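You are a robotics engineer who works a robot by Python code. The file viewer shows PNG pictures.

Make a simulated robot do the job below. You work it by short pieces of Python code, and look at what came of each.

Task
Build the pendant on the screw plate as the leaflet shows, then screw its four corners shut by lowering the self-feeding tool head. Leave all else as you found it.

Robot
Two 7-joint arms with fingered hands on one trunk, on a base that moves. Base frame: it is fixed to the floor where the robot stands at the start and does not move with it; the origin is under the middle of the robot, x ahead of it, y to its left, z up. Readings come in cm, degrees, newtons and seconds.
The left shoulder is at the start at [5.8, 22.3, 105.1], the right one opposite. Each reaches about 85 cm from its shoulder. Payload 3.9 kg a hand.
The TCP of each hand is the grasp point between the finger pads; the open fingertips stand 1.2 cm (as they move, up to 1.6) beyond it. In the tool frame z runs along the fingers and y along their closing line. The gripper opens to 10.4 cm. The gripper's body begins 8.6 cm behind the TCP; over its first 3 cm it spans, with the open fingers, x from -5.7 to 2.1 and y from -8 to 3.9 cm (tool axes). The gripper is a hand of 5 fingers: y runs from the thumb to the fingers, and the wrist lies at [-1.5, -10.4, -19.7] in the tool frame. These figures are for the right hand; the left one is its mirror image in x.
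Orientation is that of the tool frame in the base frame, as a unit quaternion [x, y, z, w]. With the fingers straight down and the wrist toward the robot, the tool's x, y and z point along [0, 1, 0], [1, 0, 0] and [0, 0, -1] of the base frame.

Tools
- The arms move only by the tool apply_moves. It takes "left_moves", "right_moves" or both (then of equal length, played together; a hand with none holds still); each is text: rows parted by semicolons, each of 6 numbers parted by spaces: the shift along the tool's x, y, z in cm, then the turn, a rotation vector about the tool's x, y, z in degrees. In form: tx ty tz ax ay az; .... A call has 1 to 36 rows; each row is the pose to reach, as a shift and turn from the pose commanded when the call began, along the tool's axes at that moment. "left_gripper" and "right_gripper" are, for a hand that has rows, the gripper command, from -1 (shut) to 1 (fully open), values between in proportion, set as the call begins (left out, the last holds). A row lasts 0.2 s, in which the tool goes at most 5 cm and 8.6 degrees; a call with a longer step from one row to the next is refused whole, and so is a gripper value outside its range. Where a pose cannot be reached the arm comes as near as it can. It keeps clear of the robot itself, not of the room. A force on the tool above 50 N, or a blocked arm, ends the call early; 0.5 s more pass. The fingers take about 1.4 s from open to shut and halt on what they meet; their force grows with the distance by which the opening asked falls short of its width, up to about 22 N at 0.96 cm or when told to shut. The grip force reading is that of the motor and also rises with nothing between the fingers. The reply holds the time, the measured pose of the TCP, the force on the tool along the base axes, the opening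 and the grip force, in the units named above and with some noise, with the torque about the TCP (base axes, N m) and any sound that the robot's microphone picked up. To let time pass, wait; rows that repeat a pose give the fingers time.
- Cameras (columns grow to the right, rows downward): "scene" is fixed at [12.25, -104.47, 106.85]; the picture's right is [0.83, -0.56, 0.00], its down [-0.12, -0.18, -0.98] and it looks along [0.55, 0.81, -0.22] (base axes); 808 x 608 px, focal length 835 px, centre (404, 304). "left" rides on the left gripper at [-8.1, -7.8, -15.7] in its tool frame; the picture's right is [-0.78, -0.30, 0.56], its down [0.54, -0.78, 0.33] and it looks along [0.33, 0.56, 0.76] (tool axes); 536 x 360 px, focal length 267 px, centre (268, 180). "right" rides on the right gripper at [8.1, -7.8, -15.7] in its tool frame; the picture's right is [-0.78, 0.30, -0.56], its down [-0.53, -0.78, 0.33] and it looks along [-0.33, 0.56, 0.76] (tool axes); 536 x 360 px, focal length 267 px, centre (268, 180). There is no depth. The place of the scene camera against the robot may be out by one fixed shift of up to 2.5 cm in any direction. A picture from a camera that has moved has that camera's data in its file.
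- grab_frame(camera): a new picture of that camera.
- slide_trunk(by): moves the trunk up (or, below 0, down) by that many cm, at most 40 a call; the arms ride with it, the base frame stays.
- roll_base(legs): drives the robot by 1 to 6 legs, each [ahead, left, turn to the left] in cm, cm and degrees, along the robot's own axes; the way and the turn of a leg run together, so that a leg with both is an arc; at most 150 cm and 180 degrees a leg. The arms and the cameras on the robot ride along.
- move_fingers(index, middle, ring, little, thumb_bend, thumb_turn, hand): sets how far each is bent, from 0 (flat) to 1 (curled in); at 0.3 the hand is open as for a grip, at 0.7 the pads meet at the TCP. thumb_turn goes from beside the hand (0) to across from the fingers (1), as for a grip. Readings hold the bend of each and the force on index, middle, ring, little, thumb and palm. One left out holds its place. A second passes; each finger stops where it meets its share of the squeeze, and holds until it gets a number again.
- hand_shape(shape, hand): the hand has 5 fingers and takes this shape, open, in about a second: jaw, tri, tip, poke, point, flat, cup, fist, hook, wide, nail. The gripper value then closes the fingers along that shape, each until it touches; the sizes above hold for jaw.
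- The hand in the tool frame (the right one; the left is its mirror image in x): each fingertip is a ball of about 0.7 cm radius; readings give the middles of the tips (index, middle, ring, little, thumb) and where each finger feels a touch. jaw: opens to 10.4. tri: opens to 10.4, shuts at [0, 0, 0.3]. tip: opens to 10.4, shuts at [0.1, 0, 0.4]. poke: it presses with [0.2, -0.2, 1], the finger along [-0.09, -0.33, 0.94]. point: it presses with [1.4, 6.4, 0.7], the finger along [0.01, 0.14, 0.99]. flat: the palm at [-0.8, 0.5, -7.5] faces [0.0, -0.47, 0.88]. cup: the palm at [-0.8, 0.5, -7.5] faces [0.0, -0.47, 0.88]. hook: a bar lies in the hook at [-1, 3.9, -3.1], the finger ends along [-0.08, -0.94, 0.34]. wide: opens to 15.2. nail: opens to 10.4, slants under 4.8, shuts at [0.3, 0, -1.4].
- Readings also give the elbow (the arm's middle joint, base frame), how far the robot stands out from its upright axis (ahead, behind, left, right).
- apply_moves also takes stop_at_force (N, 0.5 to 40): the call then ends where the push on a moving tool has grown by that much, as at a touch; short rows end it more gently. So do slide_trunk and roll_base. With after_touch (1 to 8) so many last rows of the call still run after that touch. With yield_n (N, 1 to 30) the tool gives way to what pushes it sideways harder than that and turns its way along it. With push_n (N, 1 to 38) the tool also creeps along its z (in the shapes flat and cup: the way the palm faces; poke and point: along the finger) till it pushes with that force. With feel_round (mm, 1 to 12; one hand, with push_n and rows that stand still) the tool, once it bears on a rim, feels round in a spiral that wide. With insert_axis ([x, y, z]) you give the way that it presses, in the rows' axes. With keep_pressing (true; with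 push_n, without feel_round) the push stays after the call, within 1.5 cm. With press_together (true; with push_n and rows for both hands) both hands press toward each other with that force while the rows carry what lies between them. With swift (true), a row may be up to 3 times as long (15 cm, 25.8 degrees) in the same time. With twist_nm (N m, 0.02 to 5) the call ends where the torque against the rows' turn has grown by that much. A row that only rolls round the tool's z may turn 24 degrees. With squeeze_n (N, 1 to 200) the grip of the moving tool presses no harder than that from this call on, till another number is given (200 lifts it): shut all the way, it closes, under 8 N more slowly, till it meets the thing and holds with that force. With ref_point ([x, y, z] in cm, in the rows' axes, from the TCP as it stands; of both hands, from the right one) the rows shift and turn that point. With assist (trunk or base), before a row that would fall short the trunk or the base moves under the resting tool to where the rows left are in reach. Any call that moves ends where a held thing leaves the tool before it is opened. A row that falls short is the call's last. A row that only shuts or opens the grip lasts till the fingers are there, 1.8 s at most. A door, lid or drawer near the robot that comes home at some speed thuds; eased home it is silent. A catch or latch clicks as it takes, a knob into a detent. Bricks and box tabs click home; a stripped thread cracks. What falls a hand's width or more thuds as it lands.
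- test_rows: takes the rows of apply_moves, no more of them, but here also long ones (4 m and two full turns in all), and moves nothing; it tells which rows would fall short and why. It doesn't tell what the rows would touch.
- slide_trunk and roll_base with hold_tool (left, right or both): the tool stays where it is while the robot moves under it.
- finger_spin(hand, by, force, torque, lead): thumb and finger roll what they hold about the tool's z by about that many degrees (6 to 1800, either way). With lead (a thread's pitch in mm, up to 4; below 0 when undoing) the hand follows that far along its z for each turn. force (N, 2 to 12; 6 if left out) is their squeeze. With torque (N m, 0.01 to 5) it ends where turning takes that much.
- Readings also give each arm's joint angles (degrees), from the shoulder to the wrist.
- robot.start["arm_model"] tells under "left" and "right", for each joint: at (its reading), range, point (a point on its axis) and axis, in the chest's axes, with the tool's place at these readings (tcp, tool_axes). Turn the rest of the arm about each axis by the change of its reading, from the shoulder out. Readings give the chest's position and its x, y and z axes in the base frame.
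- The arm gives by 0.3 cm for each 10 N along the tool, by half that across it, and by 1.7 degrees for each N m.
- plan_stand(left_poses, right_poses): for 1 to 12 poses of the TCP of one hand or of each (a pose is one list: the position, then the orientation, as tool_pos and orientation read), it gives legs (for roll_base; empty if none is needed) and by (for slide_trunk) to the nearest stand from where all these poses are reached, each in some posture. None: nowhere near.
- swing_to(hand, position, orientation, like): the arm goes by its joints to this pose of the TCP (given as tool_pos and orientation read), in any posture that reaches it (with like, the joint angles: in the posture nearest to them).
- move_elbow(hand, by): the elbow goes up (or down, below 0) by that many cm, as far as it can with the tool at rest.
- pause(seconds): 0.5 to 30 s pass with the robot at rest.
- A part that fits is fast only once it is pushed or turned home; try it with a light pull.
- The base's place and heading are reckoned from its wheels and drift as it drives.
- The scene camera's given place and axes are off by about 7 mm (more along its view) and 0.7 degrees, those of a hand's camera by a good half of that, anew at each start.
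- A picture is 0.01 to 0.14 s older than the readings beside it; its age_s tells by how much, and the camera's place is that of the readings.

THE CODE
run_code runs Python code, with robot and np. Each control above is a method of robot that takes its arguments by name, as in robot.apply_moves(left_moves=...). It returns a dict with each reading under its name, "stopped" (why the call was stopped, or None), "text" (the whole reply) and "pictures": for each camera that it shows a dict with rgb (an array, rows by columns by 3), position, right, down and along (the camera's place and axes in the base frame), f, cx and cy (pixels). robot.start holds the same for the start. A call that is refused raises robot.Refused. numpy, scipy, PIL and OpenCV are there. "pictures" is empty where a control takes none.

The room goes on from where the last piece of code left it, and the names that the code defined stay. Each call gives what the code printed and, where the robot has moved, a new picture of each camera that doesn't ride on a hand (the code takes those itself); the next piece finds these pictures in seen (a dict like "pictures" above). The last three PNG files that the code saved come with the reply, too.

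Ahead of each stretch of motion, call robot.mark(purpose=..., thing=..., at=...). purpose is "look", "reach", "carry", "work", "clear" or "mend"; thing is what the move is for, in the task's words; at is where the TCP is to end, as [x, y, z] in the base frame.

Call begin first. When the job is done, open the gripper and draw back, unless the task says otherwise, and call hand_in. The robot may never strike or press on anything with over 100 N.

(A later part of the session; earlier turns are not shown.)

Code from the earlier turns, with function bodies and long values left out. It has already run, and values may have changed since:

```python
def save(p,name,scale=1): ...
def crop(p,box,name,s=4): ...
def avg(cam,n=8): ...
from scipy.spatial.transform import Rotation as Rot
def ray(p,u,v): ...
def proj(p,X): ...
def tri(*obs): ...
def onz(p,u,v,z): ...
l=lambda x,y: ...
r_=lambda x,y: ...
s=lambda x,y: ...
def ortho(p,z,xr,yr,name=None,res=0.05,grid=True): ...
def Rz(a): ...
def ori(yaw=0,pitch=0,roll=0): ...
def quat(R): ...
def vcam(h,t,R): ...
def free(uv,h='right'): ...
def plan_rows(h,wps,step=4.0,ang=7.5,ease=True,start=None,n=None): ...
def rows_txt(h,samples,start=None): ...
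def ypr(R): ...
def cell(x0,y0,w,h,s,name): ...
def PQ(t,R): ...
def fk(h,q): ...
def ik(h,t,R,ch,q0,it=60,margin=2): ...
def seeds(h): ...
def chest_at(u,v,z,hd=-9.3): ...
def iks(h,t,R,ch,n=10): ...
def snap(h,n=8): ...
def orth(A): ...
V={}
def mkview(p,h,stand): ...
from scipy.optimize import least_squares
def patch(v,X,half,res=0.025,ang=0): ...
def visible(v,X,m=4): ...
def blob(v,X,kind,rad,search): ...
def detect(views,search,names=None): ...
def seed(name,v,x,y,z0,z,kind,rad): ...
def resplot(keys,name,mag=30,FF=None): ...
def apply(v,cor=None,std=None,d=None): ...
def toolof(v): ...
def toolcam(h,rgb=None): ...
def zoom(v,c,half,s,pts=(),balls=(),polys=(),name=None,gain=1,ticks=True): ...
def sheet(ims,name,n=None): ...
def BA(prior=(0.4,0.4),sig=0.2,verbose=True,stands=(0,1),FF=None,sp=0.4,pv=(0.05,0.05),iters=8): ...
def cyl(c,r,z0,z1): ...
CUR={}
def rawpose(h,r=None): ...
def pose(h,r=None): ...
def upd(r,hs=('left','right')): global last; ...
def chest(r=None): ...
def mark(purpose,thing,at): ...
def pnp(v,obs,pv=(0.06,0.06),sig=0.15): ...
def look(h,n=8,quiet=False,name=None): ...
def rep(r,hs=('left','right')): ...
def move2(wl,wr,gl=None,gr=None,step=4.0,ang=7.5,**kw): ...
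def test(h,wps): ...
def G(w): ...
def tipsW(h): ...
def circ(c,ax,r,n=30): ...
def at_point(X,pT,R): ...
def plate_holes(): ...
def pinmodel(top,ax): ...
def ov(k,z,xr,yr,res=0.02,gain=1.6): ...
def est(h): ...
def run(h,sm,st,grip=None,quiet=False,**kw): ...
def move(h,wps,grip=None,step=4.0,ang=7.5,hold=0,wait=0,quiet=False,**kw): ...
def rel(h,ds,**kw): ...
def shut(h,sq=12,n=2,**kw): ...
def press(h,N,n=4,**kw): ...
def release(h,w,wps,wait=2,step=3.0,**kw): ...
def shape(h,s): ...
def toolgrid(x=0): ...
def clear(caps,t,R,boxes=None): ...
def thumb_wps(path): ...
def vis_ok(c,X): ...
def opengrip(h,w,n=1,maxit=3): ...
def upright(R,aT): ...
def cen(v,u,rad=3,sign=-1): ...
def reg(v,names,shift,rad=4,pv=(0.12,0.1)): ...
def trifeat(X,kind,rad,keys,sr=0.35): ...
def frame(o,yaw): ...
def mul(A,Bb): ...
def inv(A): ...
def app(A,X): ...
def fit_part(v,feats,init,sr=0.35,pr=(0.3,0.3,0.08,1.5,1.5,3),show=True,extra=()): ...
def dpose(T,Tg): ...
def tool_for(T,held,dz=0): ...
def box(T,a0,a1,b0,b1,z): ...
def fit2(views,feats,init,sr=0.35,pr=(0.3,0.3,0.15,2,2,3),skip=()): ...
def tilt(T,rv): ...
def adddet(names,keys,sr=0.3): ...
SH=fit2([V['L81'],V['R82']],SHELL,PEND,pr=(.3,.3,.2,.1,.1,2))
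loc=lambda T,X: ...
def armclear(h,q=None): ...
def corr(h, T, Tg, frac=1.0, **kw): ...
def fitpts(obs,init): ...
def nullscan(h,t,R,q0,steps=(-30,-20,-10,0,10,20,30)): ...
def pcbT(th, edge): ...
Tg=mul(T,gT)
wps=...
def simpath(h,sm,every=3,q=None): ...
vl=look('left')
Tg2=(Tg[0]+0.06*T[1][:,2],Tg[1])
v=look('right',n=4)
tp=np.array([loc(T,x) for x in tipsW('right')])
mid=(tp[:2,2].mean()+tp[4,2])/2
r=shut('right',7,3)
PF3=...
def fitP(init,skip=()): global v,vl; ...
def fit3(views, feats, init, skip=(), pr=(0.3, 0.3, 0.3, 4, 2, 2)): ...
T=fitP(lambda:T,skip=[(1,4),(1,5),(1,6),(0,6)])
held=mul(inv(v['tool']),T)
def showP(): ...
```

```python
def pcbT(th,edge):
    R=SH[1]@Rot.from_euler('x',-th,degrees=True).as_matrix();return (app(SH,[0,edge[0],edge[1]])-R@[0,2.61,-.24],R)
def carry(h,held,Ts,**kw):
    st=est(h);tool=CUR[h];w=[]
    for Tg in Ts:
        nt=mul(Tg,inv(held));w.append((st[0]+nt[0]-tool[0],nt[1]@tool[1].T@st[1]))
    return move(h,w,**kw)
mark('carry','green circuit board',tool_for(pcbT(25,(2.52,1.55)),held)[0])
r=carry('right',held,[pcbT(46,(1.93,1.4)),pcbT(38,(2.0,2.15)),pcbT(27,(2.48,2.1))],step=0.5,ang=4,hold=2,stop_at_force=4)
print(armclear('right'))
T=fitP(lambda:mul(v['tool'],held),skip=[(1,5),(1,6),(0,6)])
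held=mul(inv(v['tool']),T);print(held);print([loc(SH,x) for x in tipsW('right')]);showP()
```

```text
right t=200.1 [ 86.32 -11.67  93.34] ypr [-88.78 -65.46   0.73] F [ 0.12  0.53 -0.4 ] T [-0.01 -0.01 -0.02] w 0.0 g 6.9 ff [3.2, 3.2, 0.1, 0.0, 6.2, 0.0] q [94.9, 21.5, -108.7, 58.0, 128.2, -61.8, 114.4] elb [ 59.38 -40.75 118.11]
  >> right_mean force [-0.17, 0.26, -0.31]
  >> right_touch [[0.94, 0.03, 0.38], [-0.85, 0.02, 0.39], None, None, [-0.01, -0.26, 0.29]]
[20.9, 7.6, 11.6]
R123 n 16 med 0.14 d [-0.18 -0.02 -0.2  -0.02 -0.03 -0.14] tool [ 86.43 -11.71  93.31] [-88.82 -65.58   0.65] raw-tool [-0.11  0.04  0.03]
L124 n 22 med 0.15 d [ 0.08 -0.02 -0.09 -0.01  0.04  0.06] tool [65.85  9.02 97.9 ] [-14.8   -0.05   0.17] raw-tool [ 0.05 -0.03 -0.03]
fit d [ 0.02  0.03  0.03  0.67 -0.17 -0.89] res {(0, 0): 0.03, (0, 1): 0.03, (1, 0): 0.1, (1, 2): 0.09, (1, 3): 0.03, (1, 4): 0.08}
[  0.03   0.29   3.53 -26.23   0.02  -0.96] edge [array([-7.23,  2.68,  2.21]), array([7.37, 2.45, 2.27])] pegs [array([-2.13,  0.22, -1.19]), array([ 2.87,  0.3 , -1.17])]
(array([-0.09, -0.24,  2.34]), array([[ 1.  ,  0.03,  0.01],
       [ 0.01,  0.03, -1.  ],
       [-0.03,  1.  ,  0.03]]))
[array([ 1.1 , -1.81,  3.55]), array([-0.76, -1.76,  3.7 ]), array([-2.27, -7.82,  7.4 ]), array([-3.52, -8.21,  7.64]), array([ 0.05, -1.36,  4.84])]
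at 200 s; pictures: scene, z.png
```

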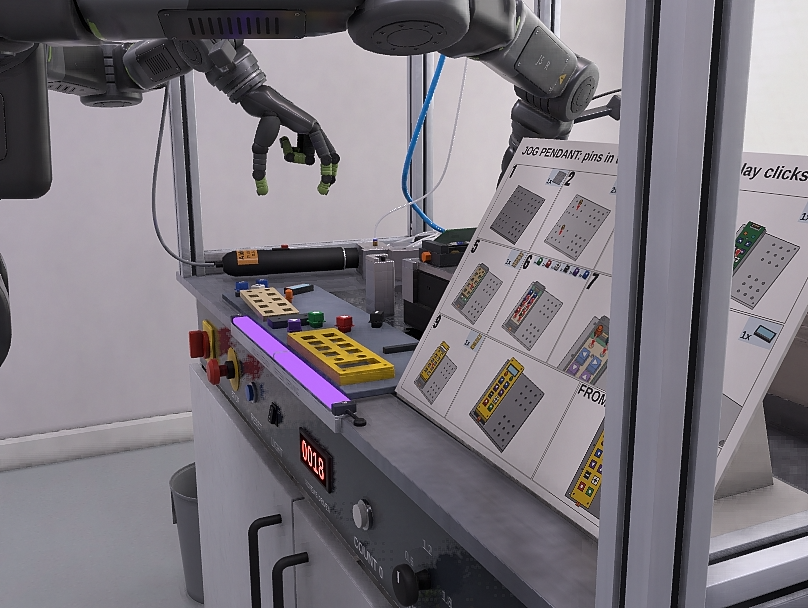

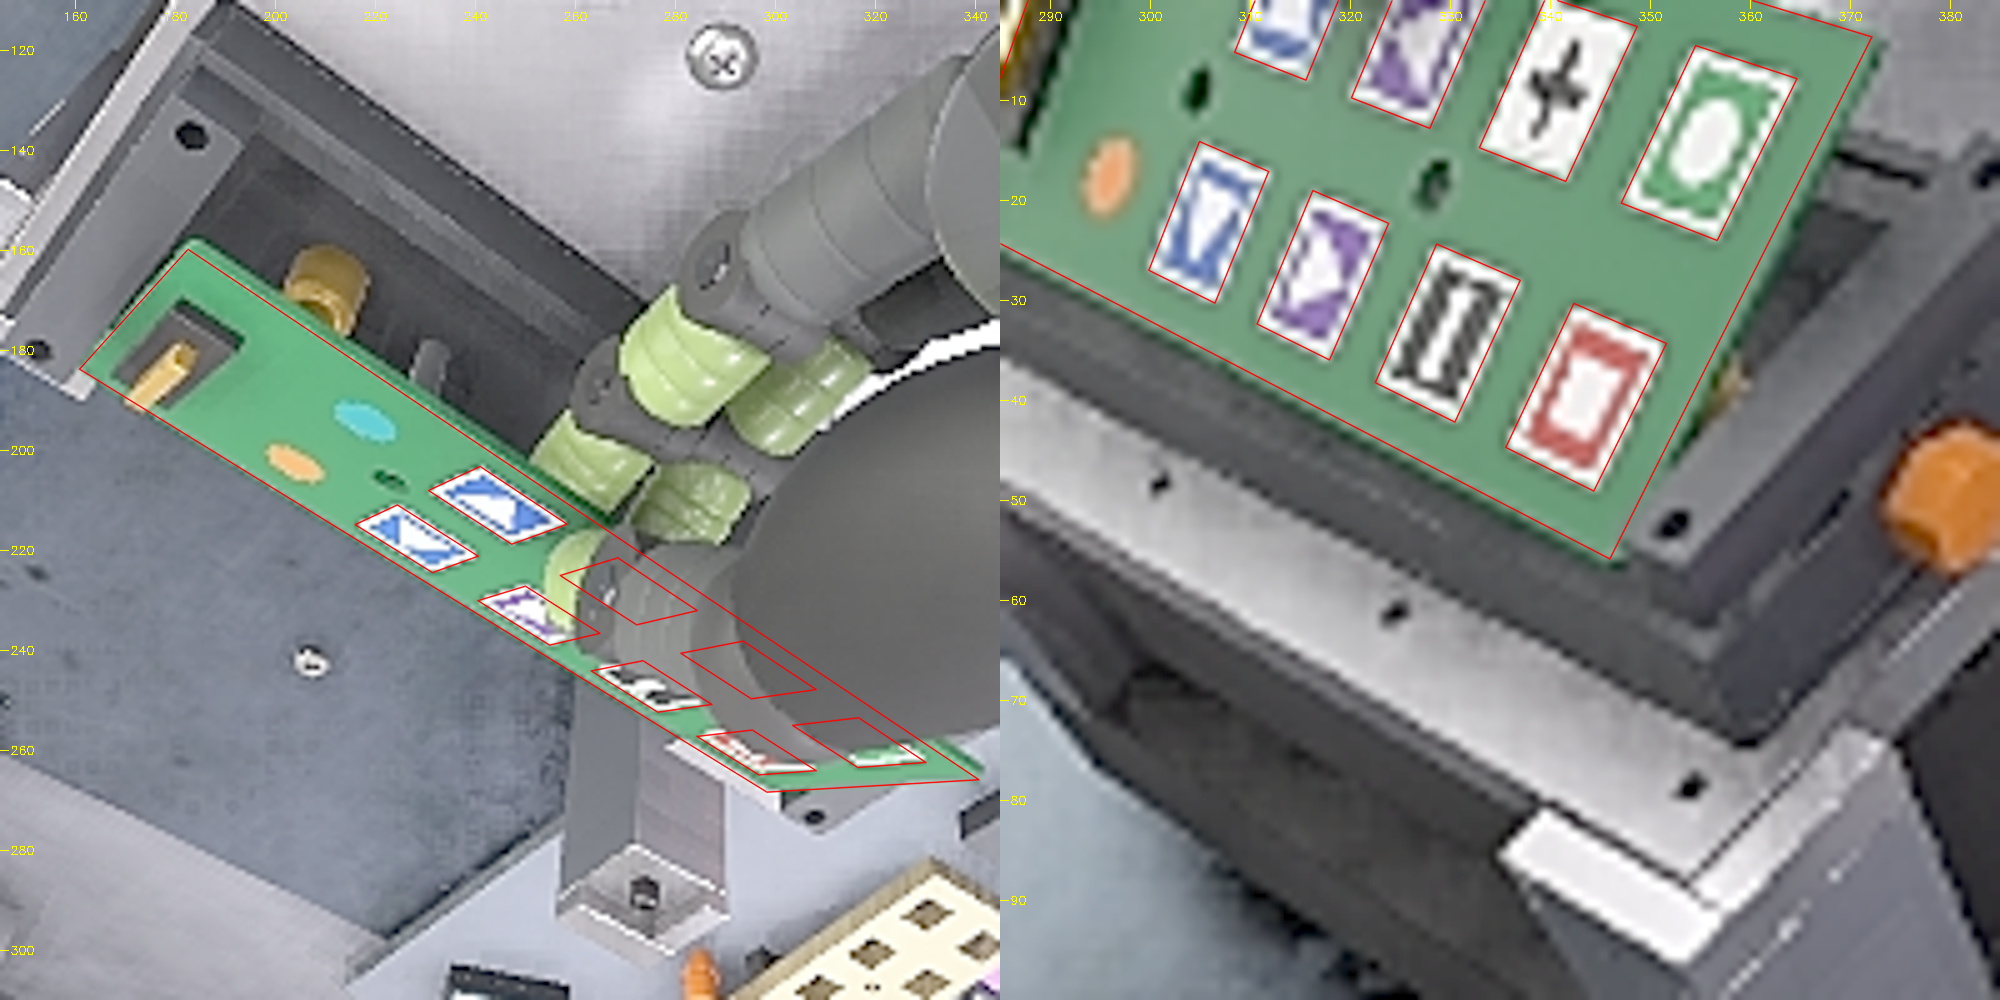

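```python
r=carry('right',held,[pcbT(25,(2.52,1.9)),pcbT(23,(2.52,1.52))],step=0.2,ang=1.5,hold=2,stop_at_force=3)
print(armclear('right'))
T=fitP(lambda:mul(v['tool'],held),skip=[(1,5),(1,6),(0,6)])
held=mul(inv(v['tool']),T);print(held);print([loc(SH,x) for x in tipsW('right')]);showP()
```

```text
STOPPED: stopped in row 5 (right hand): the force on the tool changed by as much as was asked; the commanded pose now lies on the row's line, as far along as the tool got
right t=201.6 [ 86.35 -11.97  92.79] ypr [-88.97 -67.76  -0.24] F [ 0.01 -0.71  0.9 ] T [-0.02 -0.01 -0.02] w 0.0 g 7.3 ff [2.3, 3.1, 0.0, 0.0, 4.1, 0.0] q [92.9, 21.9, -107.1, 56.6, 129.2, -62.1, 111.5] elb [ 59.34 -40.79 117.2 ]
  >> right_touch [[0.75, 0.11, 0.42], [-0.81, -0.08, 0.39], None, None, [0.04, -0.07, 0.16]]
  >> stopped in row 5 (right hand) the force on the tool changed by as much as was asked; the commanded pose now lies on the row's line, as far along as the tool got
[20.5, 6.3, 10.9]
R125 n 16 med 0.12 d [-0.12 -0.09 -0.19 -0.06 -0.02  0.  ] tool [ 86.45 -11.83  92.8 ] [-88.82 -67.75  -0.09] raw-tool [-0.1  -0.13 -0.01]
L126 n 21 med 0.12 d [-0.01 -0.05  0.1   0.08 -0.01  0.08] tool [65.87  8.98 97.92] [-14.81  -0.1    0.18] raw-tool [ 0.06  0.07 -0.03]
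fit d [-0.   -0.03  0.02  1.38  0.37  0.01] res {(0, 0): 0.04, (0, 1): 0.12, (0, 4): 0.13, (1, 0): 0.09, (1, 2): 0.19, (1, 3): 0.15, (1, 4): 0.18}
[  0.01   0.16   3.14 -22.68   0.58  -0.13] edge [array([-7.29,  2.53,  2.05]), array([7.31, 2.48, 1.92])] pegs [array([-2.11,  0.15, -0.8 ]), array([ 2.89,  0.15, -0.75])]
(array([-0.09, -0.25,  2.3 ]), array([[ 1.  ,  0.02,  0.02],
       [ 0.02,  0.01, -1.  ],
       [-0.02,  1.  ,  0.01]]))
[array([ 0.99, -1.88,  3.27]), array([-0.73, -2.06,  3.32]), array([-2.16, -8.09,  6.68]), array([-3.4 , -8.5 ,  6.91]), array([ 0.16, -1.74,  4.01])]
at 202 s; pictures: scene, z.png
```

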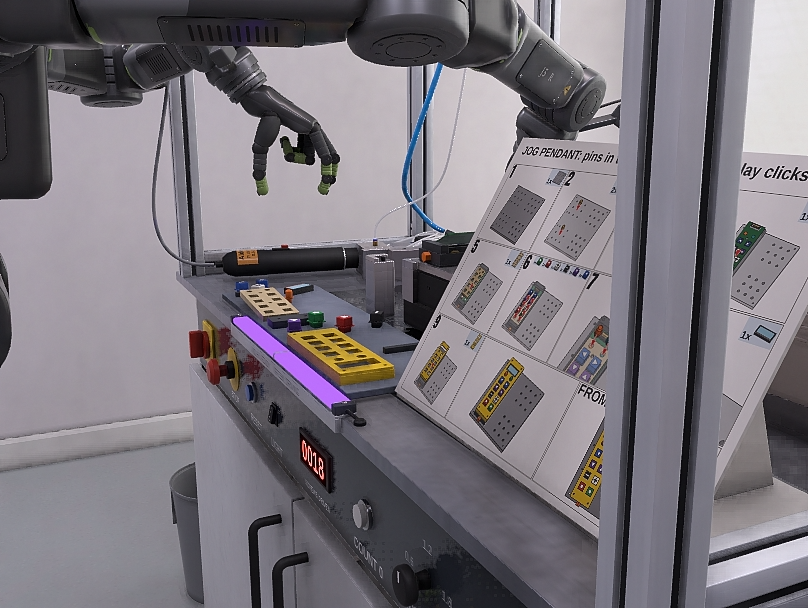

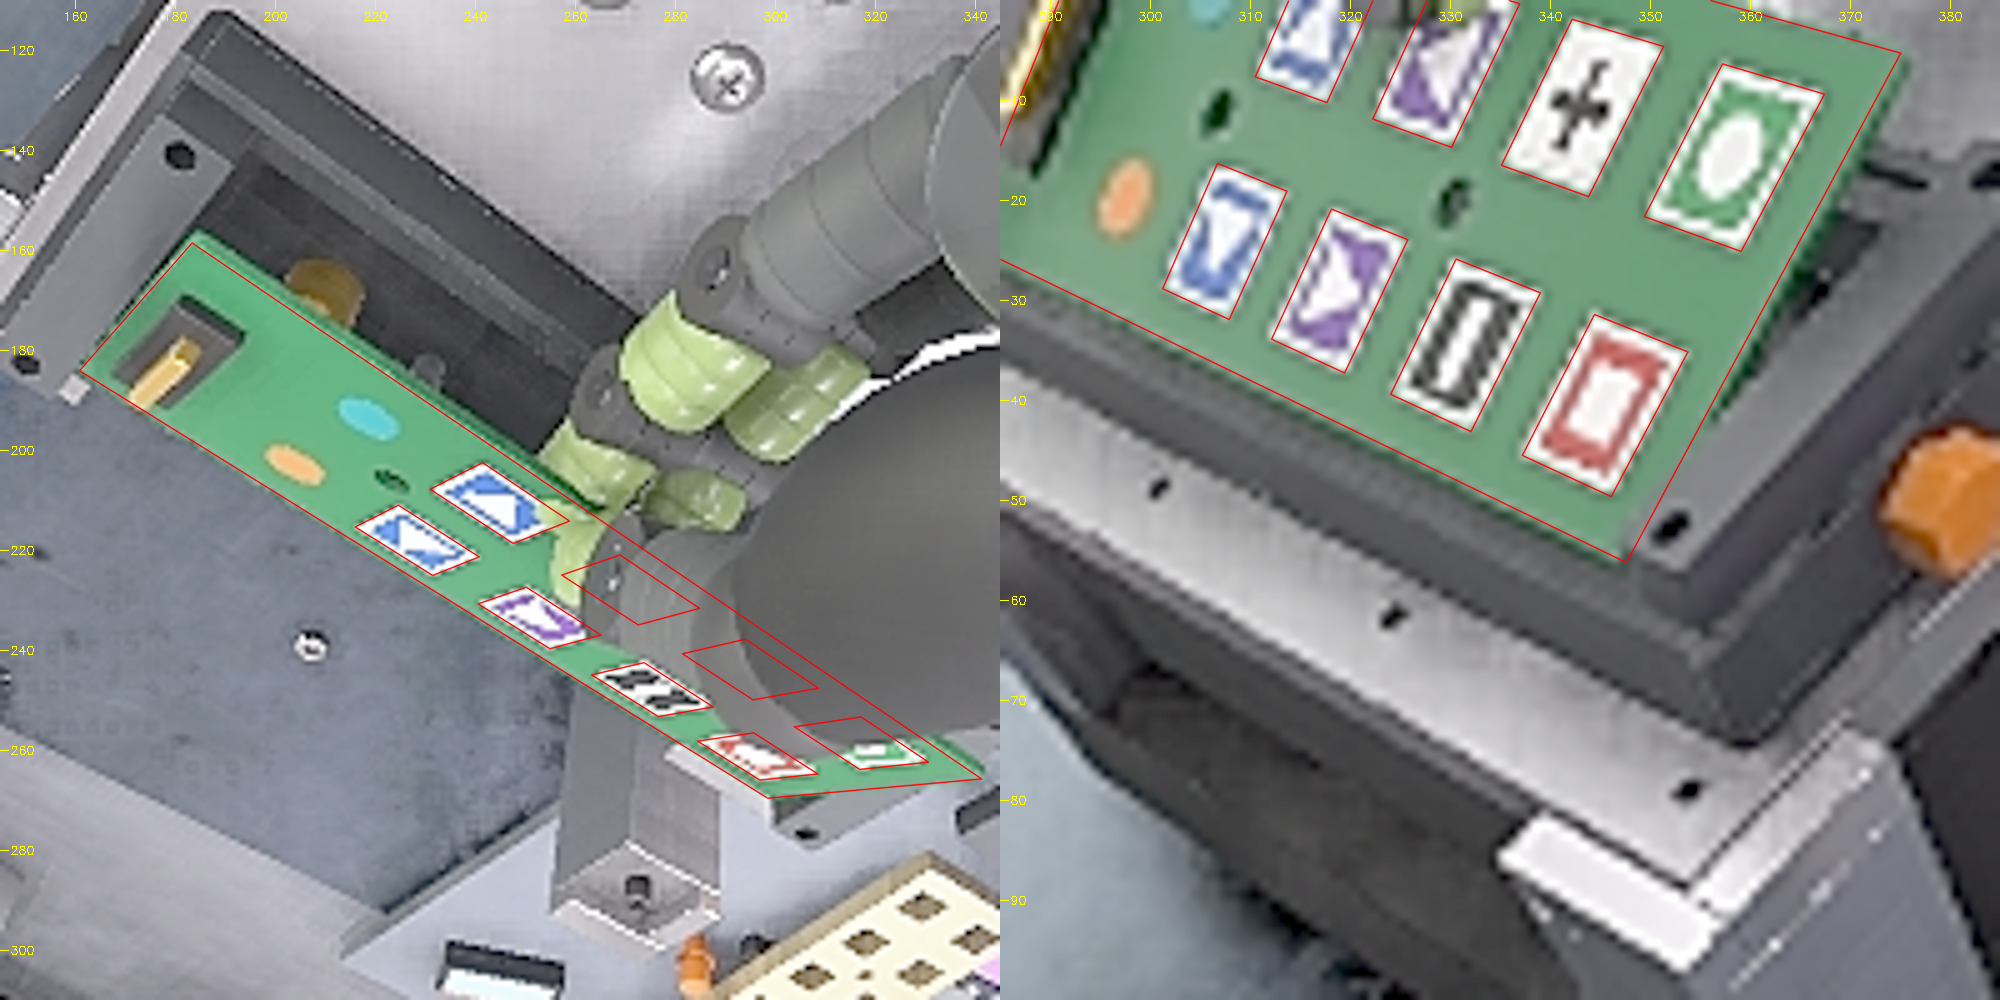

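```python
print(r['text'])
print([loc(T,x) for x in tipsW('right')])
sheet([zoom(V['R123'],(270,210),40,12,gain=1.4),zoom(v,(270,210),40,12,gain=1.4)],'z.png')
sc=look('scene');zoom(sc,(520,130),80,6,name='s.png',gain=1.3);
```

```text
time: 201.6
left_tool_pos: [66.53, -1.61, 97.89]
left_orientation: [0.839, 0.544, 0.001, -0.001]
left_contact_force: [-0.5, -0.2, -0.3]
left_ft_torque: [-0.02, -0.01, 0.03]
left_grip_width: 6.98
left_grasp_force: 0.0
left_shape: tri
left_bend: [0.44, 0.44, 0.95, 0.96, 0.43, 0.99]
left_finger forces: [0.1, 0.0, 0.0, 0.1, 0.1, 0.1]
left_fingertips: [[-0.86, 4.08, 0.37], [0.87, 4.13, 0.45], [2.55, -0.76, -5.69], [3.75, -0.79, -6.13], [0.0, -4.2, 0.32]]
left_joint angles: [80.6, 59.3, -75.6, 135.1, 56.7, -78.9, 61.1]
left_elbow: [52.36, 33.29, 114.07]
right_tool_pos: [83.33, -25.62, 92.79]
right_orientation: [0.828, -0.058, 0.038, -0.556]
right_contact_force: [-0.1, -0.7, 0.9]
right_ft_torque: [-0.02, -0.01, -0.02]
right_grip_width: 0.0
right_grasp_force: 7.3
right_shape: tri
right_bend: [0.71, 0.71, 1.0, 1.0, 0.71, 1.0]
right_finger forces: [2.3, 3.1, 0.0, 0.0, 4.1, 0.0]
right_fingertips: [[0.83, 0.4, 0.34], [-0.89, 0.41, 0.2], [-2.47, -0.43, -6.62], [-3.72, -0.5, -7.06], [0.0, -0.34, 0.21]]
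right_touch: [[0.75, 0.11, 0.42], [-0.81, -0.08, 0.39], -, -, [0.04, -0.07, 0.16]]
right_joint angles: [92.9, 21.9, -107.1, 56.6, 129.2, -62.1, 111.5]
right_elbow: [52.06, -49.75, 117.2]
right joints allow a turn about the tool's z of: [30.0, -80.0]
trunk travel left (down, up): [-28.8, 10.4]
robot x, y, heading: [24.63, -11.97, -9.2]
stands out: [64.2, 37.4, 56.3, 40.3]
chest position: [22.72, -11.76, 117.31]
chest axes: [[0.9866, -0.1578, -0.0421], [0.1579, 0.9875, -0.0005], [0.0416, -0.0062, 0.9991]]
stopped in row 5 (right hand): the force on the tool changed by as much as was asked; the commanded pose now lies on the row's line, as far along as the tool got
[array([ 0.98, -1.94, -0.65]), array([-0.74, -2.12, -0.69]), array([-2.17, -8.98,  0.07]), array([-3.41, -9.45,  0.11]), array([ 0.14, -2.09,  0.07])]
at 202 s; pictures: z.png, s.png
```

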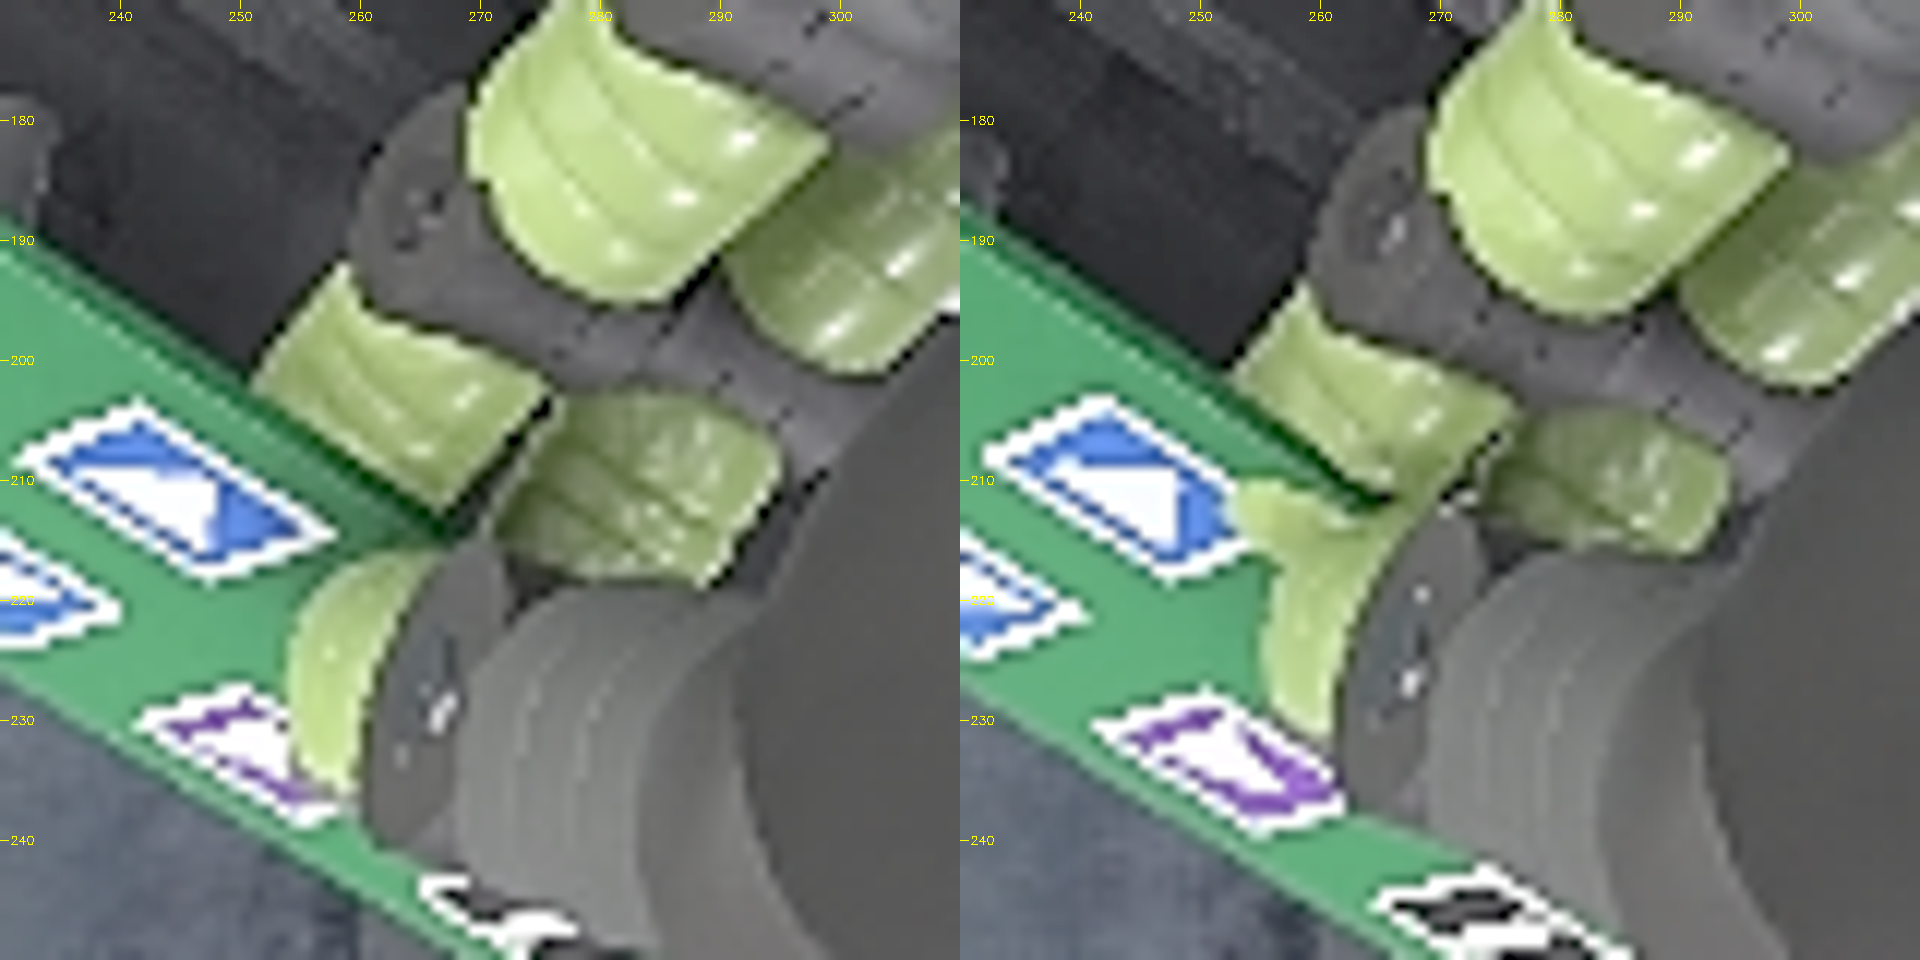

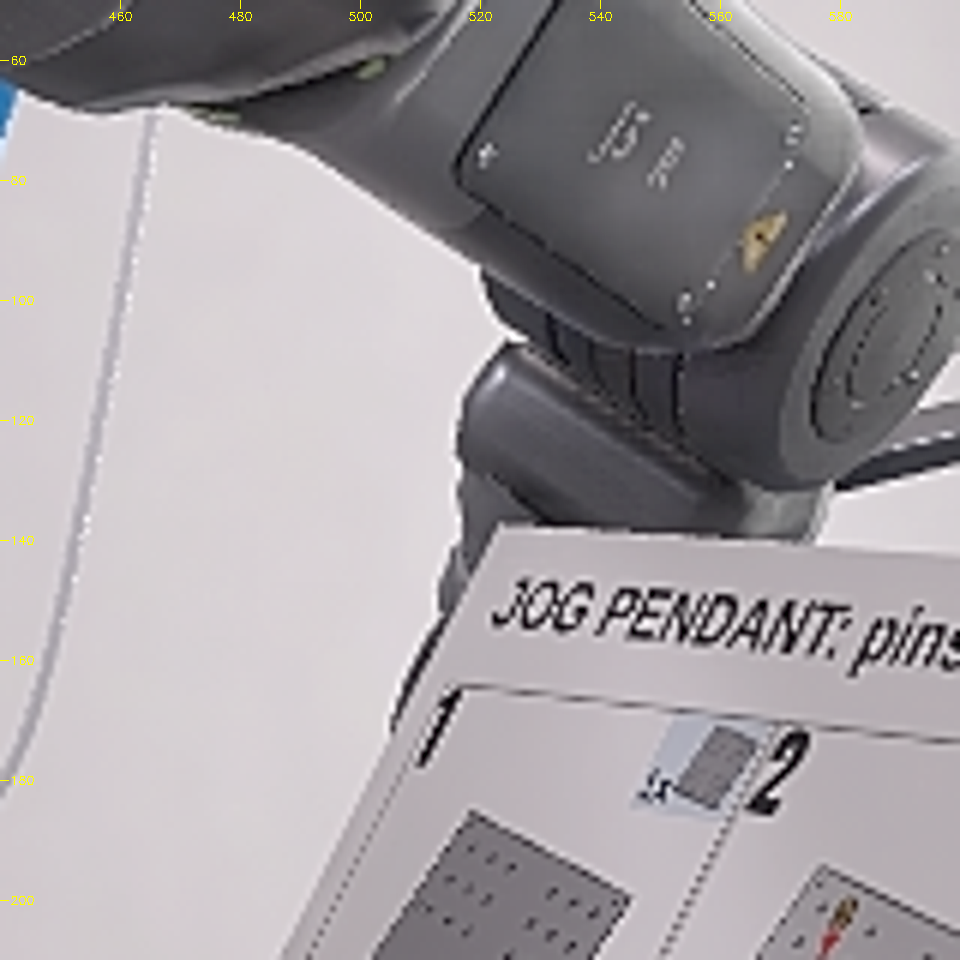

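```python
r=carry('right',held,[pcbT(23.5,(2.53,1.53))],step=0.15,ang=1.5,hold=1,stop_at_force=4,squeeze_n=4)
print(r['right_fingertips'])
T=fitP(lambda:mul(v['tool'],held),skip=[(1,5),(1,6),(0,6)])
held=mul(inv(v['tool']),T);print(held);print([loc(SH,x) for x in tipsW('right')]);print([loc(T,x) for x in tipsW('right')]);showP()
```

```text
right t=202.8 [ 86.33 -11.71  92.8 ] ypr [-87.42 -67.46   0.82] F [-0.35 -0.36  3.  ] T [-0.07  0.05  0.  ] w 0.0 g 4.1 ff [1.4, 5.2, 0.0, 0.0, 2.8, 0.0] q [92.8, 21.6, -107.1, 56.2, 128.9, -62.1, 111.0] elb [ 59.4  -40.79 117.09]
  >> right_touch [[0.88, -0.04, 0.32], [-0.9, 2.31, -0.13], None, None, [0.03, -0.28, 0.23]]
[[0.98, 0.3, 0.38], [-0.94, 0.23, 0.32], [-2.53, -0.47, -6.36], [-3.73, -0.56, -6.89], [0.04, -0.54, 0.31]]
R128 n 16 med 0.15 d [-0.17 -0.05 -0.13 -0.02 -0.1   0.04] tool [ 86.44 -11.7   92.69] [-87.42 -67.44   0.88] raw-tool [-0.11 -0.01  0.11]
L129 n 22 med 0.12 d [-0.02 -0.05  0.1   0.08  0.    0.08] tool [65.84  9.   97.95] [-14.81  -0.07   0.19] raw-tool [ 0.06  0.07 -0.04]
fit d [ 0.01 -0.   -0.08  1.71 -0.   -0.61] res {(0, 0): 0.02, (0, 1): 0.01, (1, 0): 0.06}
[ -0.01   0.28   2.94 -21.28   0.22  -0.31] edge [array([-7.3 ,  2.7 ,  1.86]), array([7.3 , 2.62, 1.82])] pegs [array([-2.09, -0.07, -0.65]), array([ 2.91, -0.04, -0.63])]
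(array([-0.09, -0.18,  2.33]), array([[ 1.  ,  0.03,  0.02],
       [ 0.02, -0.02, -1.  ],
       [-0.03,  1.  , -0.02]]))
[array([ 1.12, -1.67,  3.25]), array([-0.79, -1.76,  3.33]), array([-2.21, -7.71,  6.53]), array([-3.39, -8.2 ,  6.81]), array([ 0.17, -1.44,  4.05])]
[array([ 1.14, -1.93, -0.41]), array([-0.78, -2.05, -0.38]), array([-2.16, -8.76,  0.44]), array([-3.35, -9.33,  0.51]), array([ 0.19, -2.01,  0.41])]
at 203 s; pictures: scene, z.png
```

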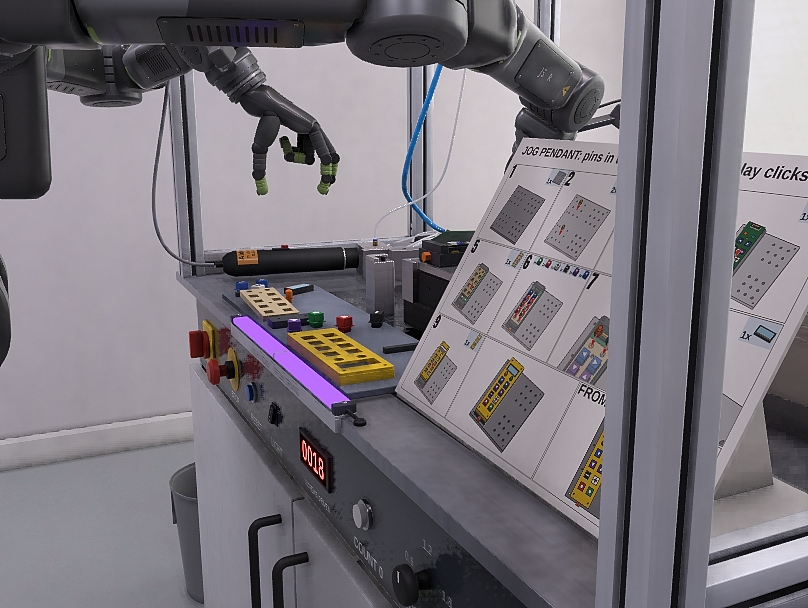

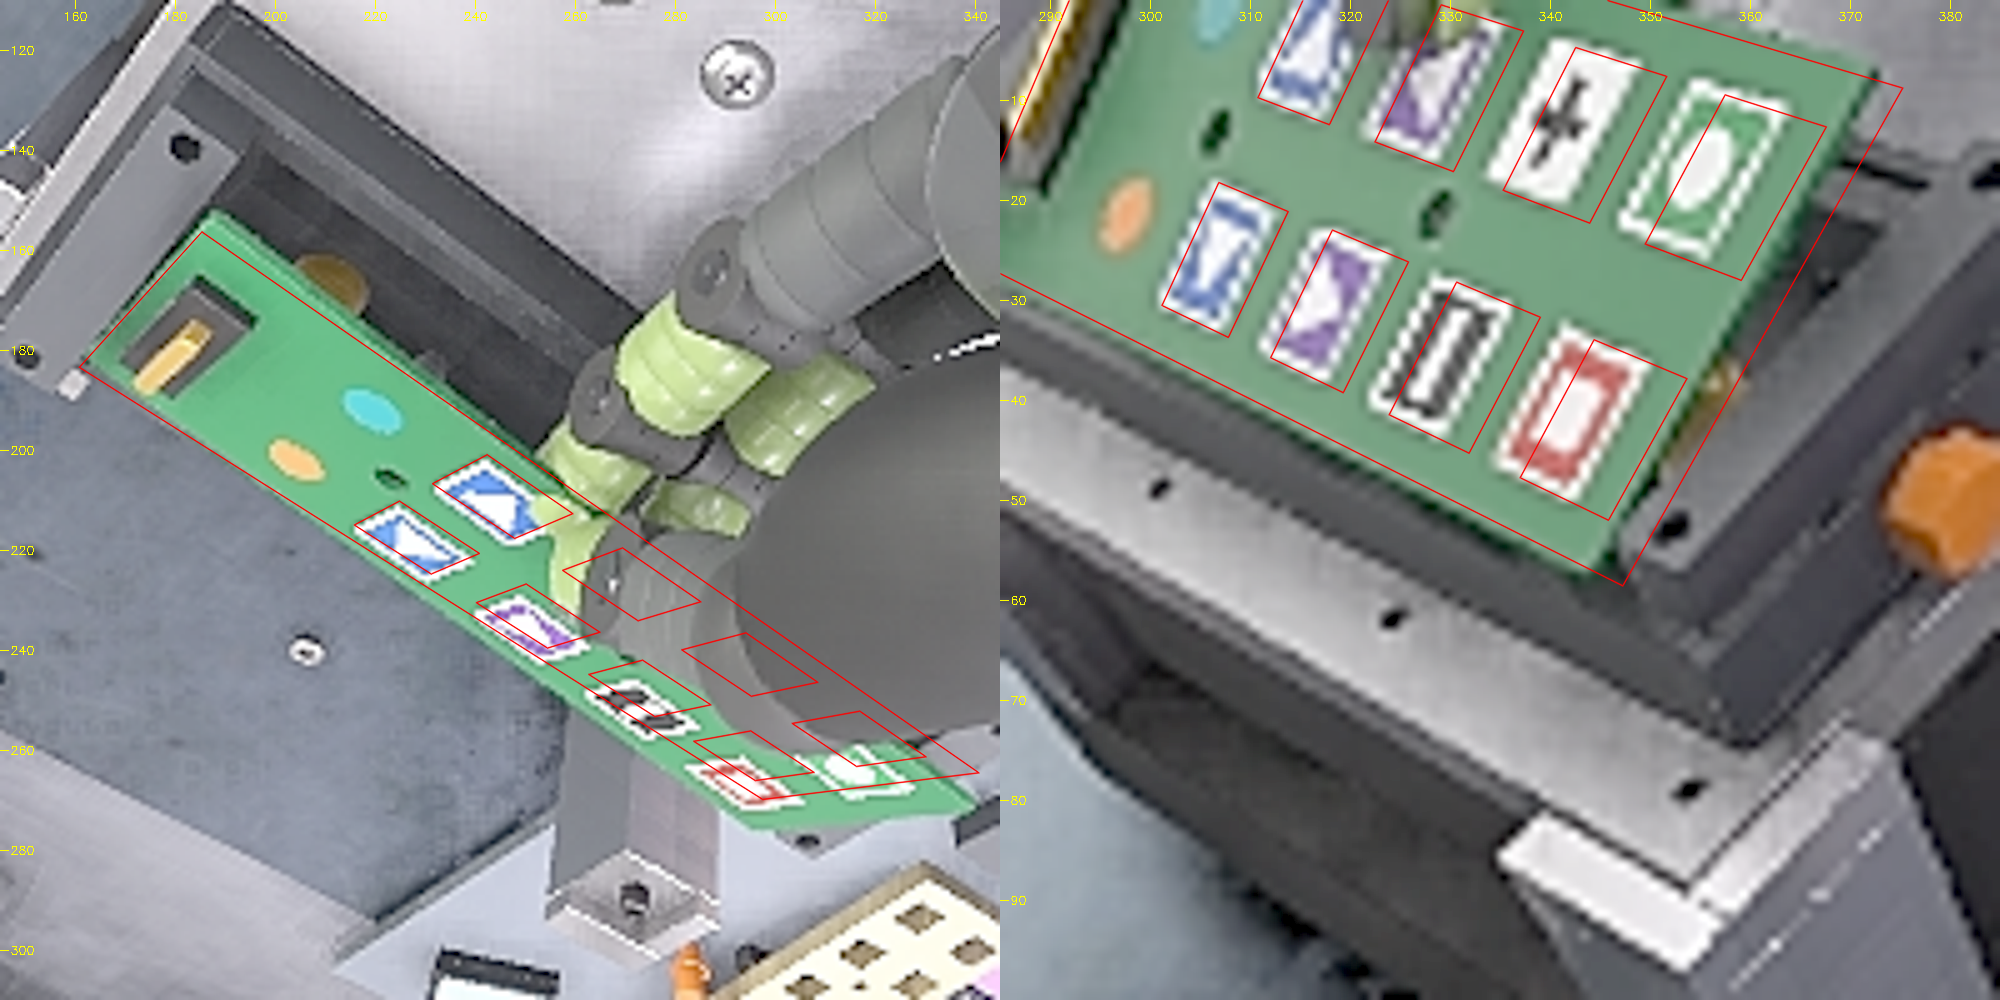

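```python
ob=[(v,np.array([a,b,0]),np.array([145,110])+np.array(o)/5) for (a,b),o in {(3.98,1.3):(296,460),(3.98,-1.29):(372,410),(2.88,0):(390,477),(-5.84,1.3):(742,783),(-5.84,-1.3):(853,770)}.items()]
ob+=[(vl,np.array([a,b,0]),np.array([285,0])+np.array(o)/10) for (a,b),o in {(-5.84,1.3):(572,412),(-5.84,-1.3):(703,168),(-3.33,-1.3):(561,125),(-2.08,0):(437,214),(2.88,0):(216,130),(3.98,1.3):(127,215)}.items()]
T=fitpts(ob,T);T=fitP(lambda:T,skip=[(1,5),(1,6),(0,6)])
held=mul(inv(v['tool']),T);print([loc(T,x) for x in tipsW('right')]);showP()
```

```text
rms 0.2293660766796021
R130 n 16 med 0.14 d [-0.17 -0.05 -0.13 -0.02 -0.11  0.03] tool [ 86.44 -11.7   92.69] [-87.41 -67.44   0.89] raw-tool [-0.11 -0.01  0.11]
L131 n 22 med 0.12 d [-0.02 -0.05  0.1   0.08  0.    0.08] tool [65.84  9.   97.95] [-14.81  -0.07   0.19] raw-tool [ 0.06  0.07 -0.04]
fit d [-0.01  0.03  0.01  0.07  0.1  -0.05] res {(0, 0): 0.17, (0, 1): 0.08, (0, 2): 0.1, (0, 4): 0.17, (0, 5): 0.88, (1, 0): 0.04, (1, 2): 0.18, (1, 3): 0.08, (1, 4): 0.16}
[  0.01   0.38   3.14 -21.13   3.4   -1.1 ] edge [array([-7.27,  2.97,  2.44]), array([7.31, 2.55, 1.65])] pegs [array([-2.05, -0.1 , -0.99]), array([ 2.94, -0.06, -0.68])]
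[array([ 1.17, -1.94, -0.56]), array([-0.75, -2.07, -0.64]), array([-2.16, -8.79,  0.11]), array([-3.34, -9.36,  0.12]), array([ 0.17, -2.03,  0.2 ])]
at 203 s; pictures: z.png
```

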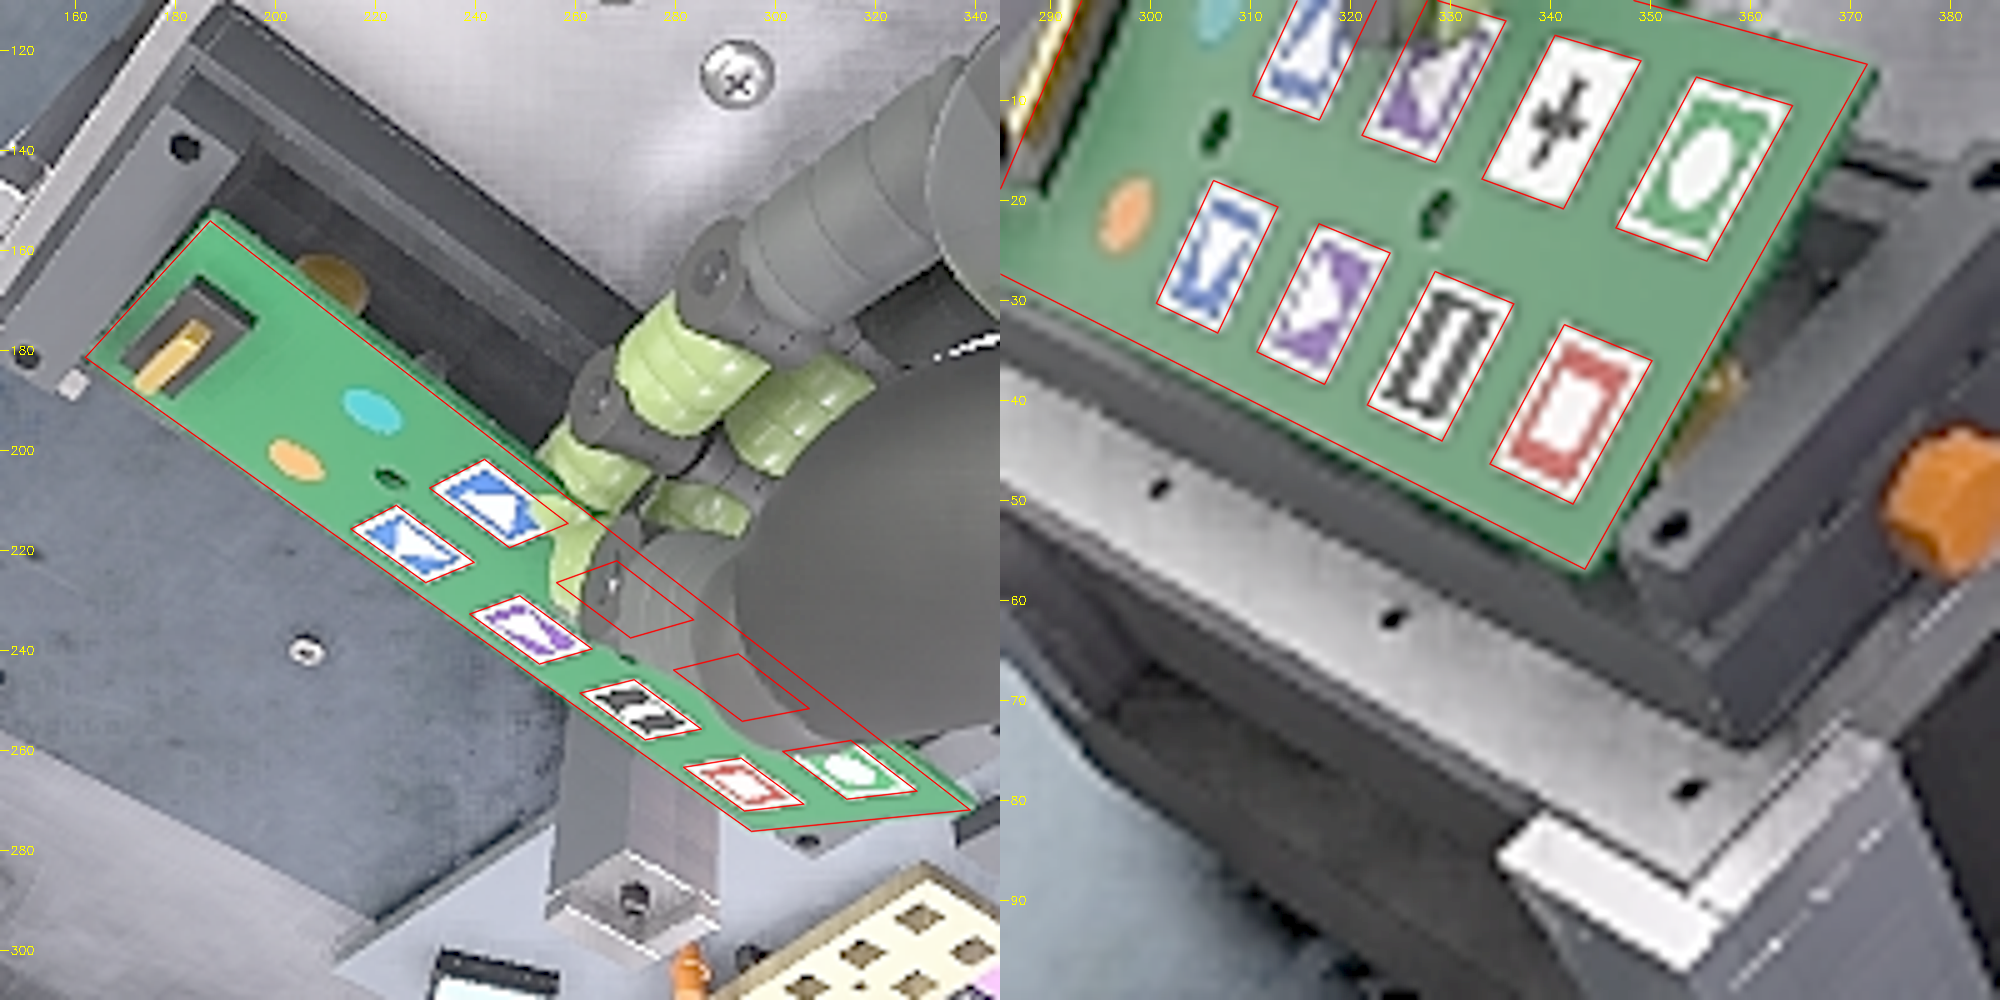

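```python
R0h=Rot.from_matrix(np.array([[1,.02,.015],[.015,.01,-1],[-.02,1,.01]])).as_matrix()
held0=(np.array([-0.09,-0.23,2.32]),R0h)
r=carry('right',held0,[pcbT(27,(2.50,1.55))],step=0.15,ang=1.5,hold=2,stop_at_force=4)
print(r['right_fingertips'])
T=fitP(lambda:mul(v['tool'],held0),skip=[(1,5),(1,6),(0,6),(0,5)])
held=mul(inv(v['tool']),T);print(held);print([loc(SH,x) for x in tipsW('right')]);print([loc(T,x) for x in tipsW('right')]);showP()
```

```text
right t=203.9 [ 86.44 -11.58  92.79] ypr [-87.88 -63.81   1.  ] F [-0.33  0.15  0.5 ] T [-0.03  0.05 -0.02] w 0.0 g 3.9 ff [1.3, 3.1, 0.1, 0.0, 2.6, 0.0] q [94.6, 20.5, -109.0, 57.0, 126.7, -62.4, 114.5] elb [ 59.8  -40.18 117.63]
  >> right_mean force [-0.55, 0.13, 0.94]
  >> right_touch [[0.97, 0.02, 0.32], [-0.91, 2.24, -0.02], None, None, [0.03, -0.26, 0.2]]
[[0.98, 0.3, 0.38], [-0.88, 0.26, 0.21], [-2.47, -0.55, -6.27], [-3.67, -0.62, -6.81], [0.04, -0.54, 0.31]]
R132 n 16 med 0.16 d [-0.13  0.01 -0.09 -0.06 -0.08 -0.05] tool [ 86.49 -11.67  92.7 ] [-87.91 -63.8    1.  ] raw-tool [-0.04  0.09  0.09]
L133 n 22 med 0.14 d [-0.   -0.04  0.1   0.08  0.01  0.08] tool [65.86  9.   97.93] [-14.83  -0.09   0.16] raw-tool [ 0.05  0.06 -0.03]
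fit d [-0.03  0.07  0.11  0.85  0.49 -0.07] res {(0, 0): 0.08, (0, 1): 0.12, (0, 2): 1.93, (0, 4): 0.31, (1, 0): 0.16, (1, 2): 0.13, (1, 3): 0.11, (1, 4): 0.14}
[  0.03   0.35   2.97 -25.92   0.42  -0.1 ] edge [array([-7.27,  2.65,  1.72]), array([7.33, 2.61, 1.64])] pegs [array([-2.13, -0.05, -0.71]), array([ 2.87, -0.05, -0.68])]
(array([-0.12, -0.36,  2.34]), array([[ 1.  ,  0.02,  0.02],
       [ 0.02, -0.  , -1.  ],
       [-0.02,  1.  , -0.01]]))
[array([ 1.18, -1.67,  3.24]), array([-0.68, -1.85,  3.34]), array([-2.17, -7.34,  6.91]), array([-3.36, -7.82,  7.21]), array([ 0.22, -1.38,  4.02])]
[array([ 1.15, -1.94, -0.63]), array([-0.71, -2.14, -0.63]), array([-2.21, -8.64,  0.18]), array([-3.4 , -9.2 ,  0.22]), array([ 0.19, -2.02,  0.19])]
at 204 s; pictures: scene, z.png
```

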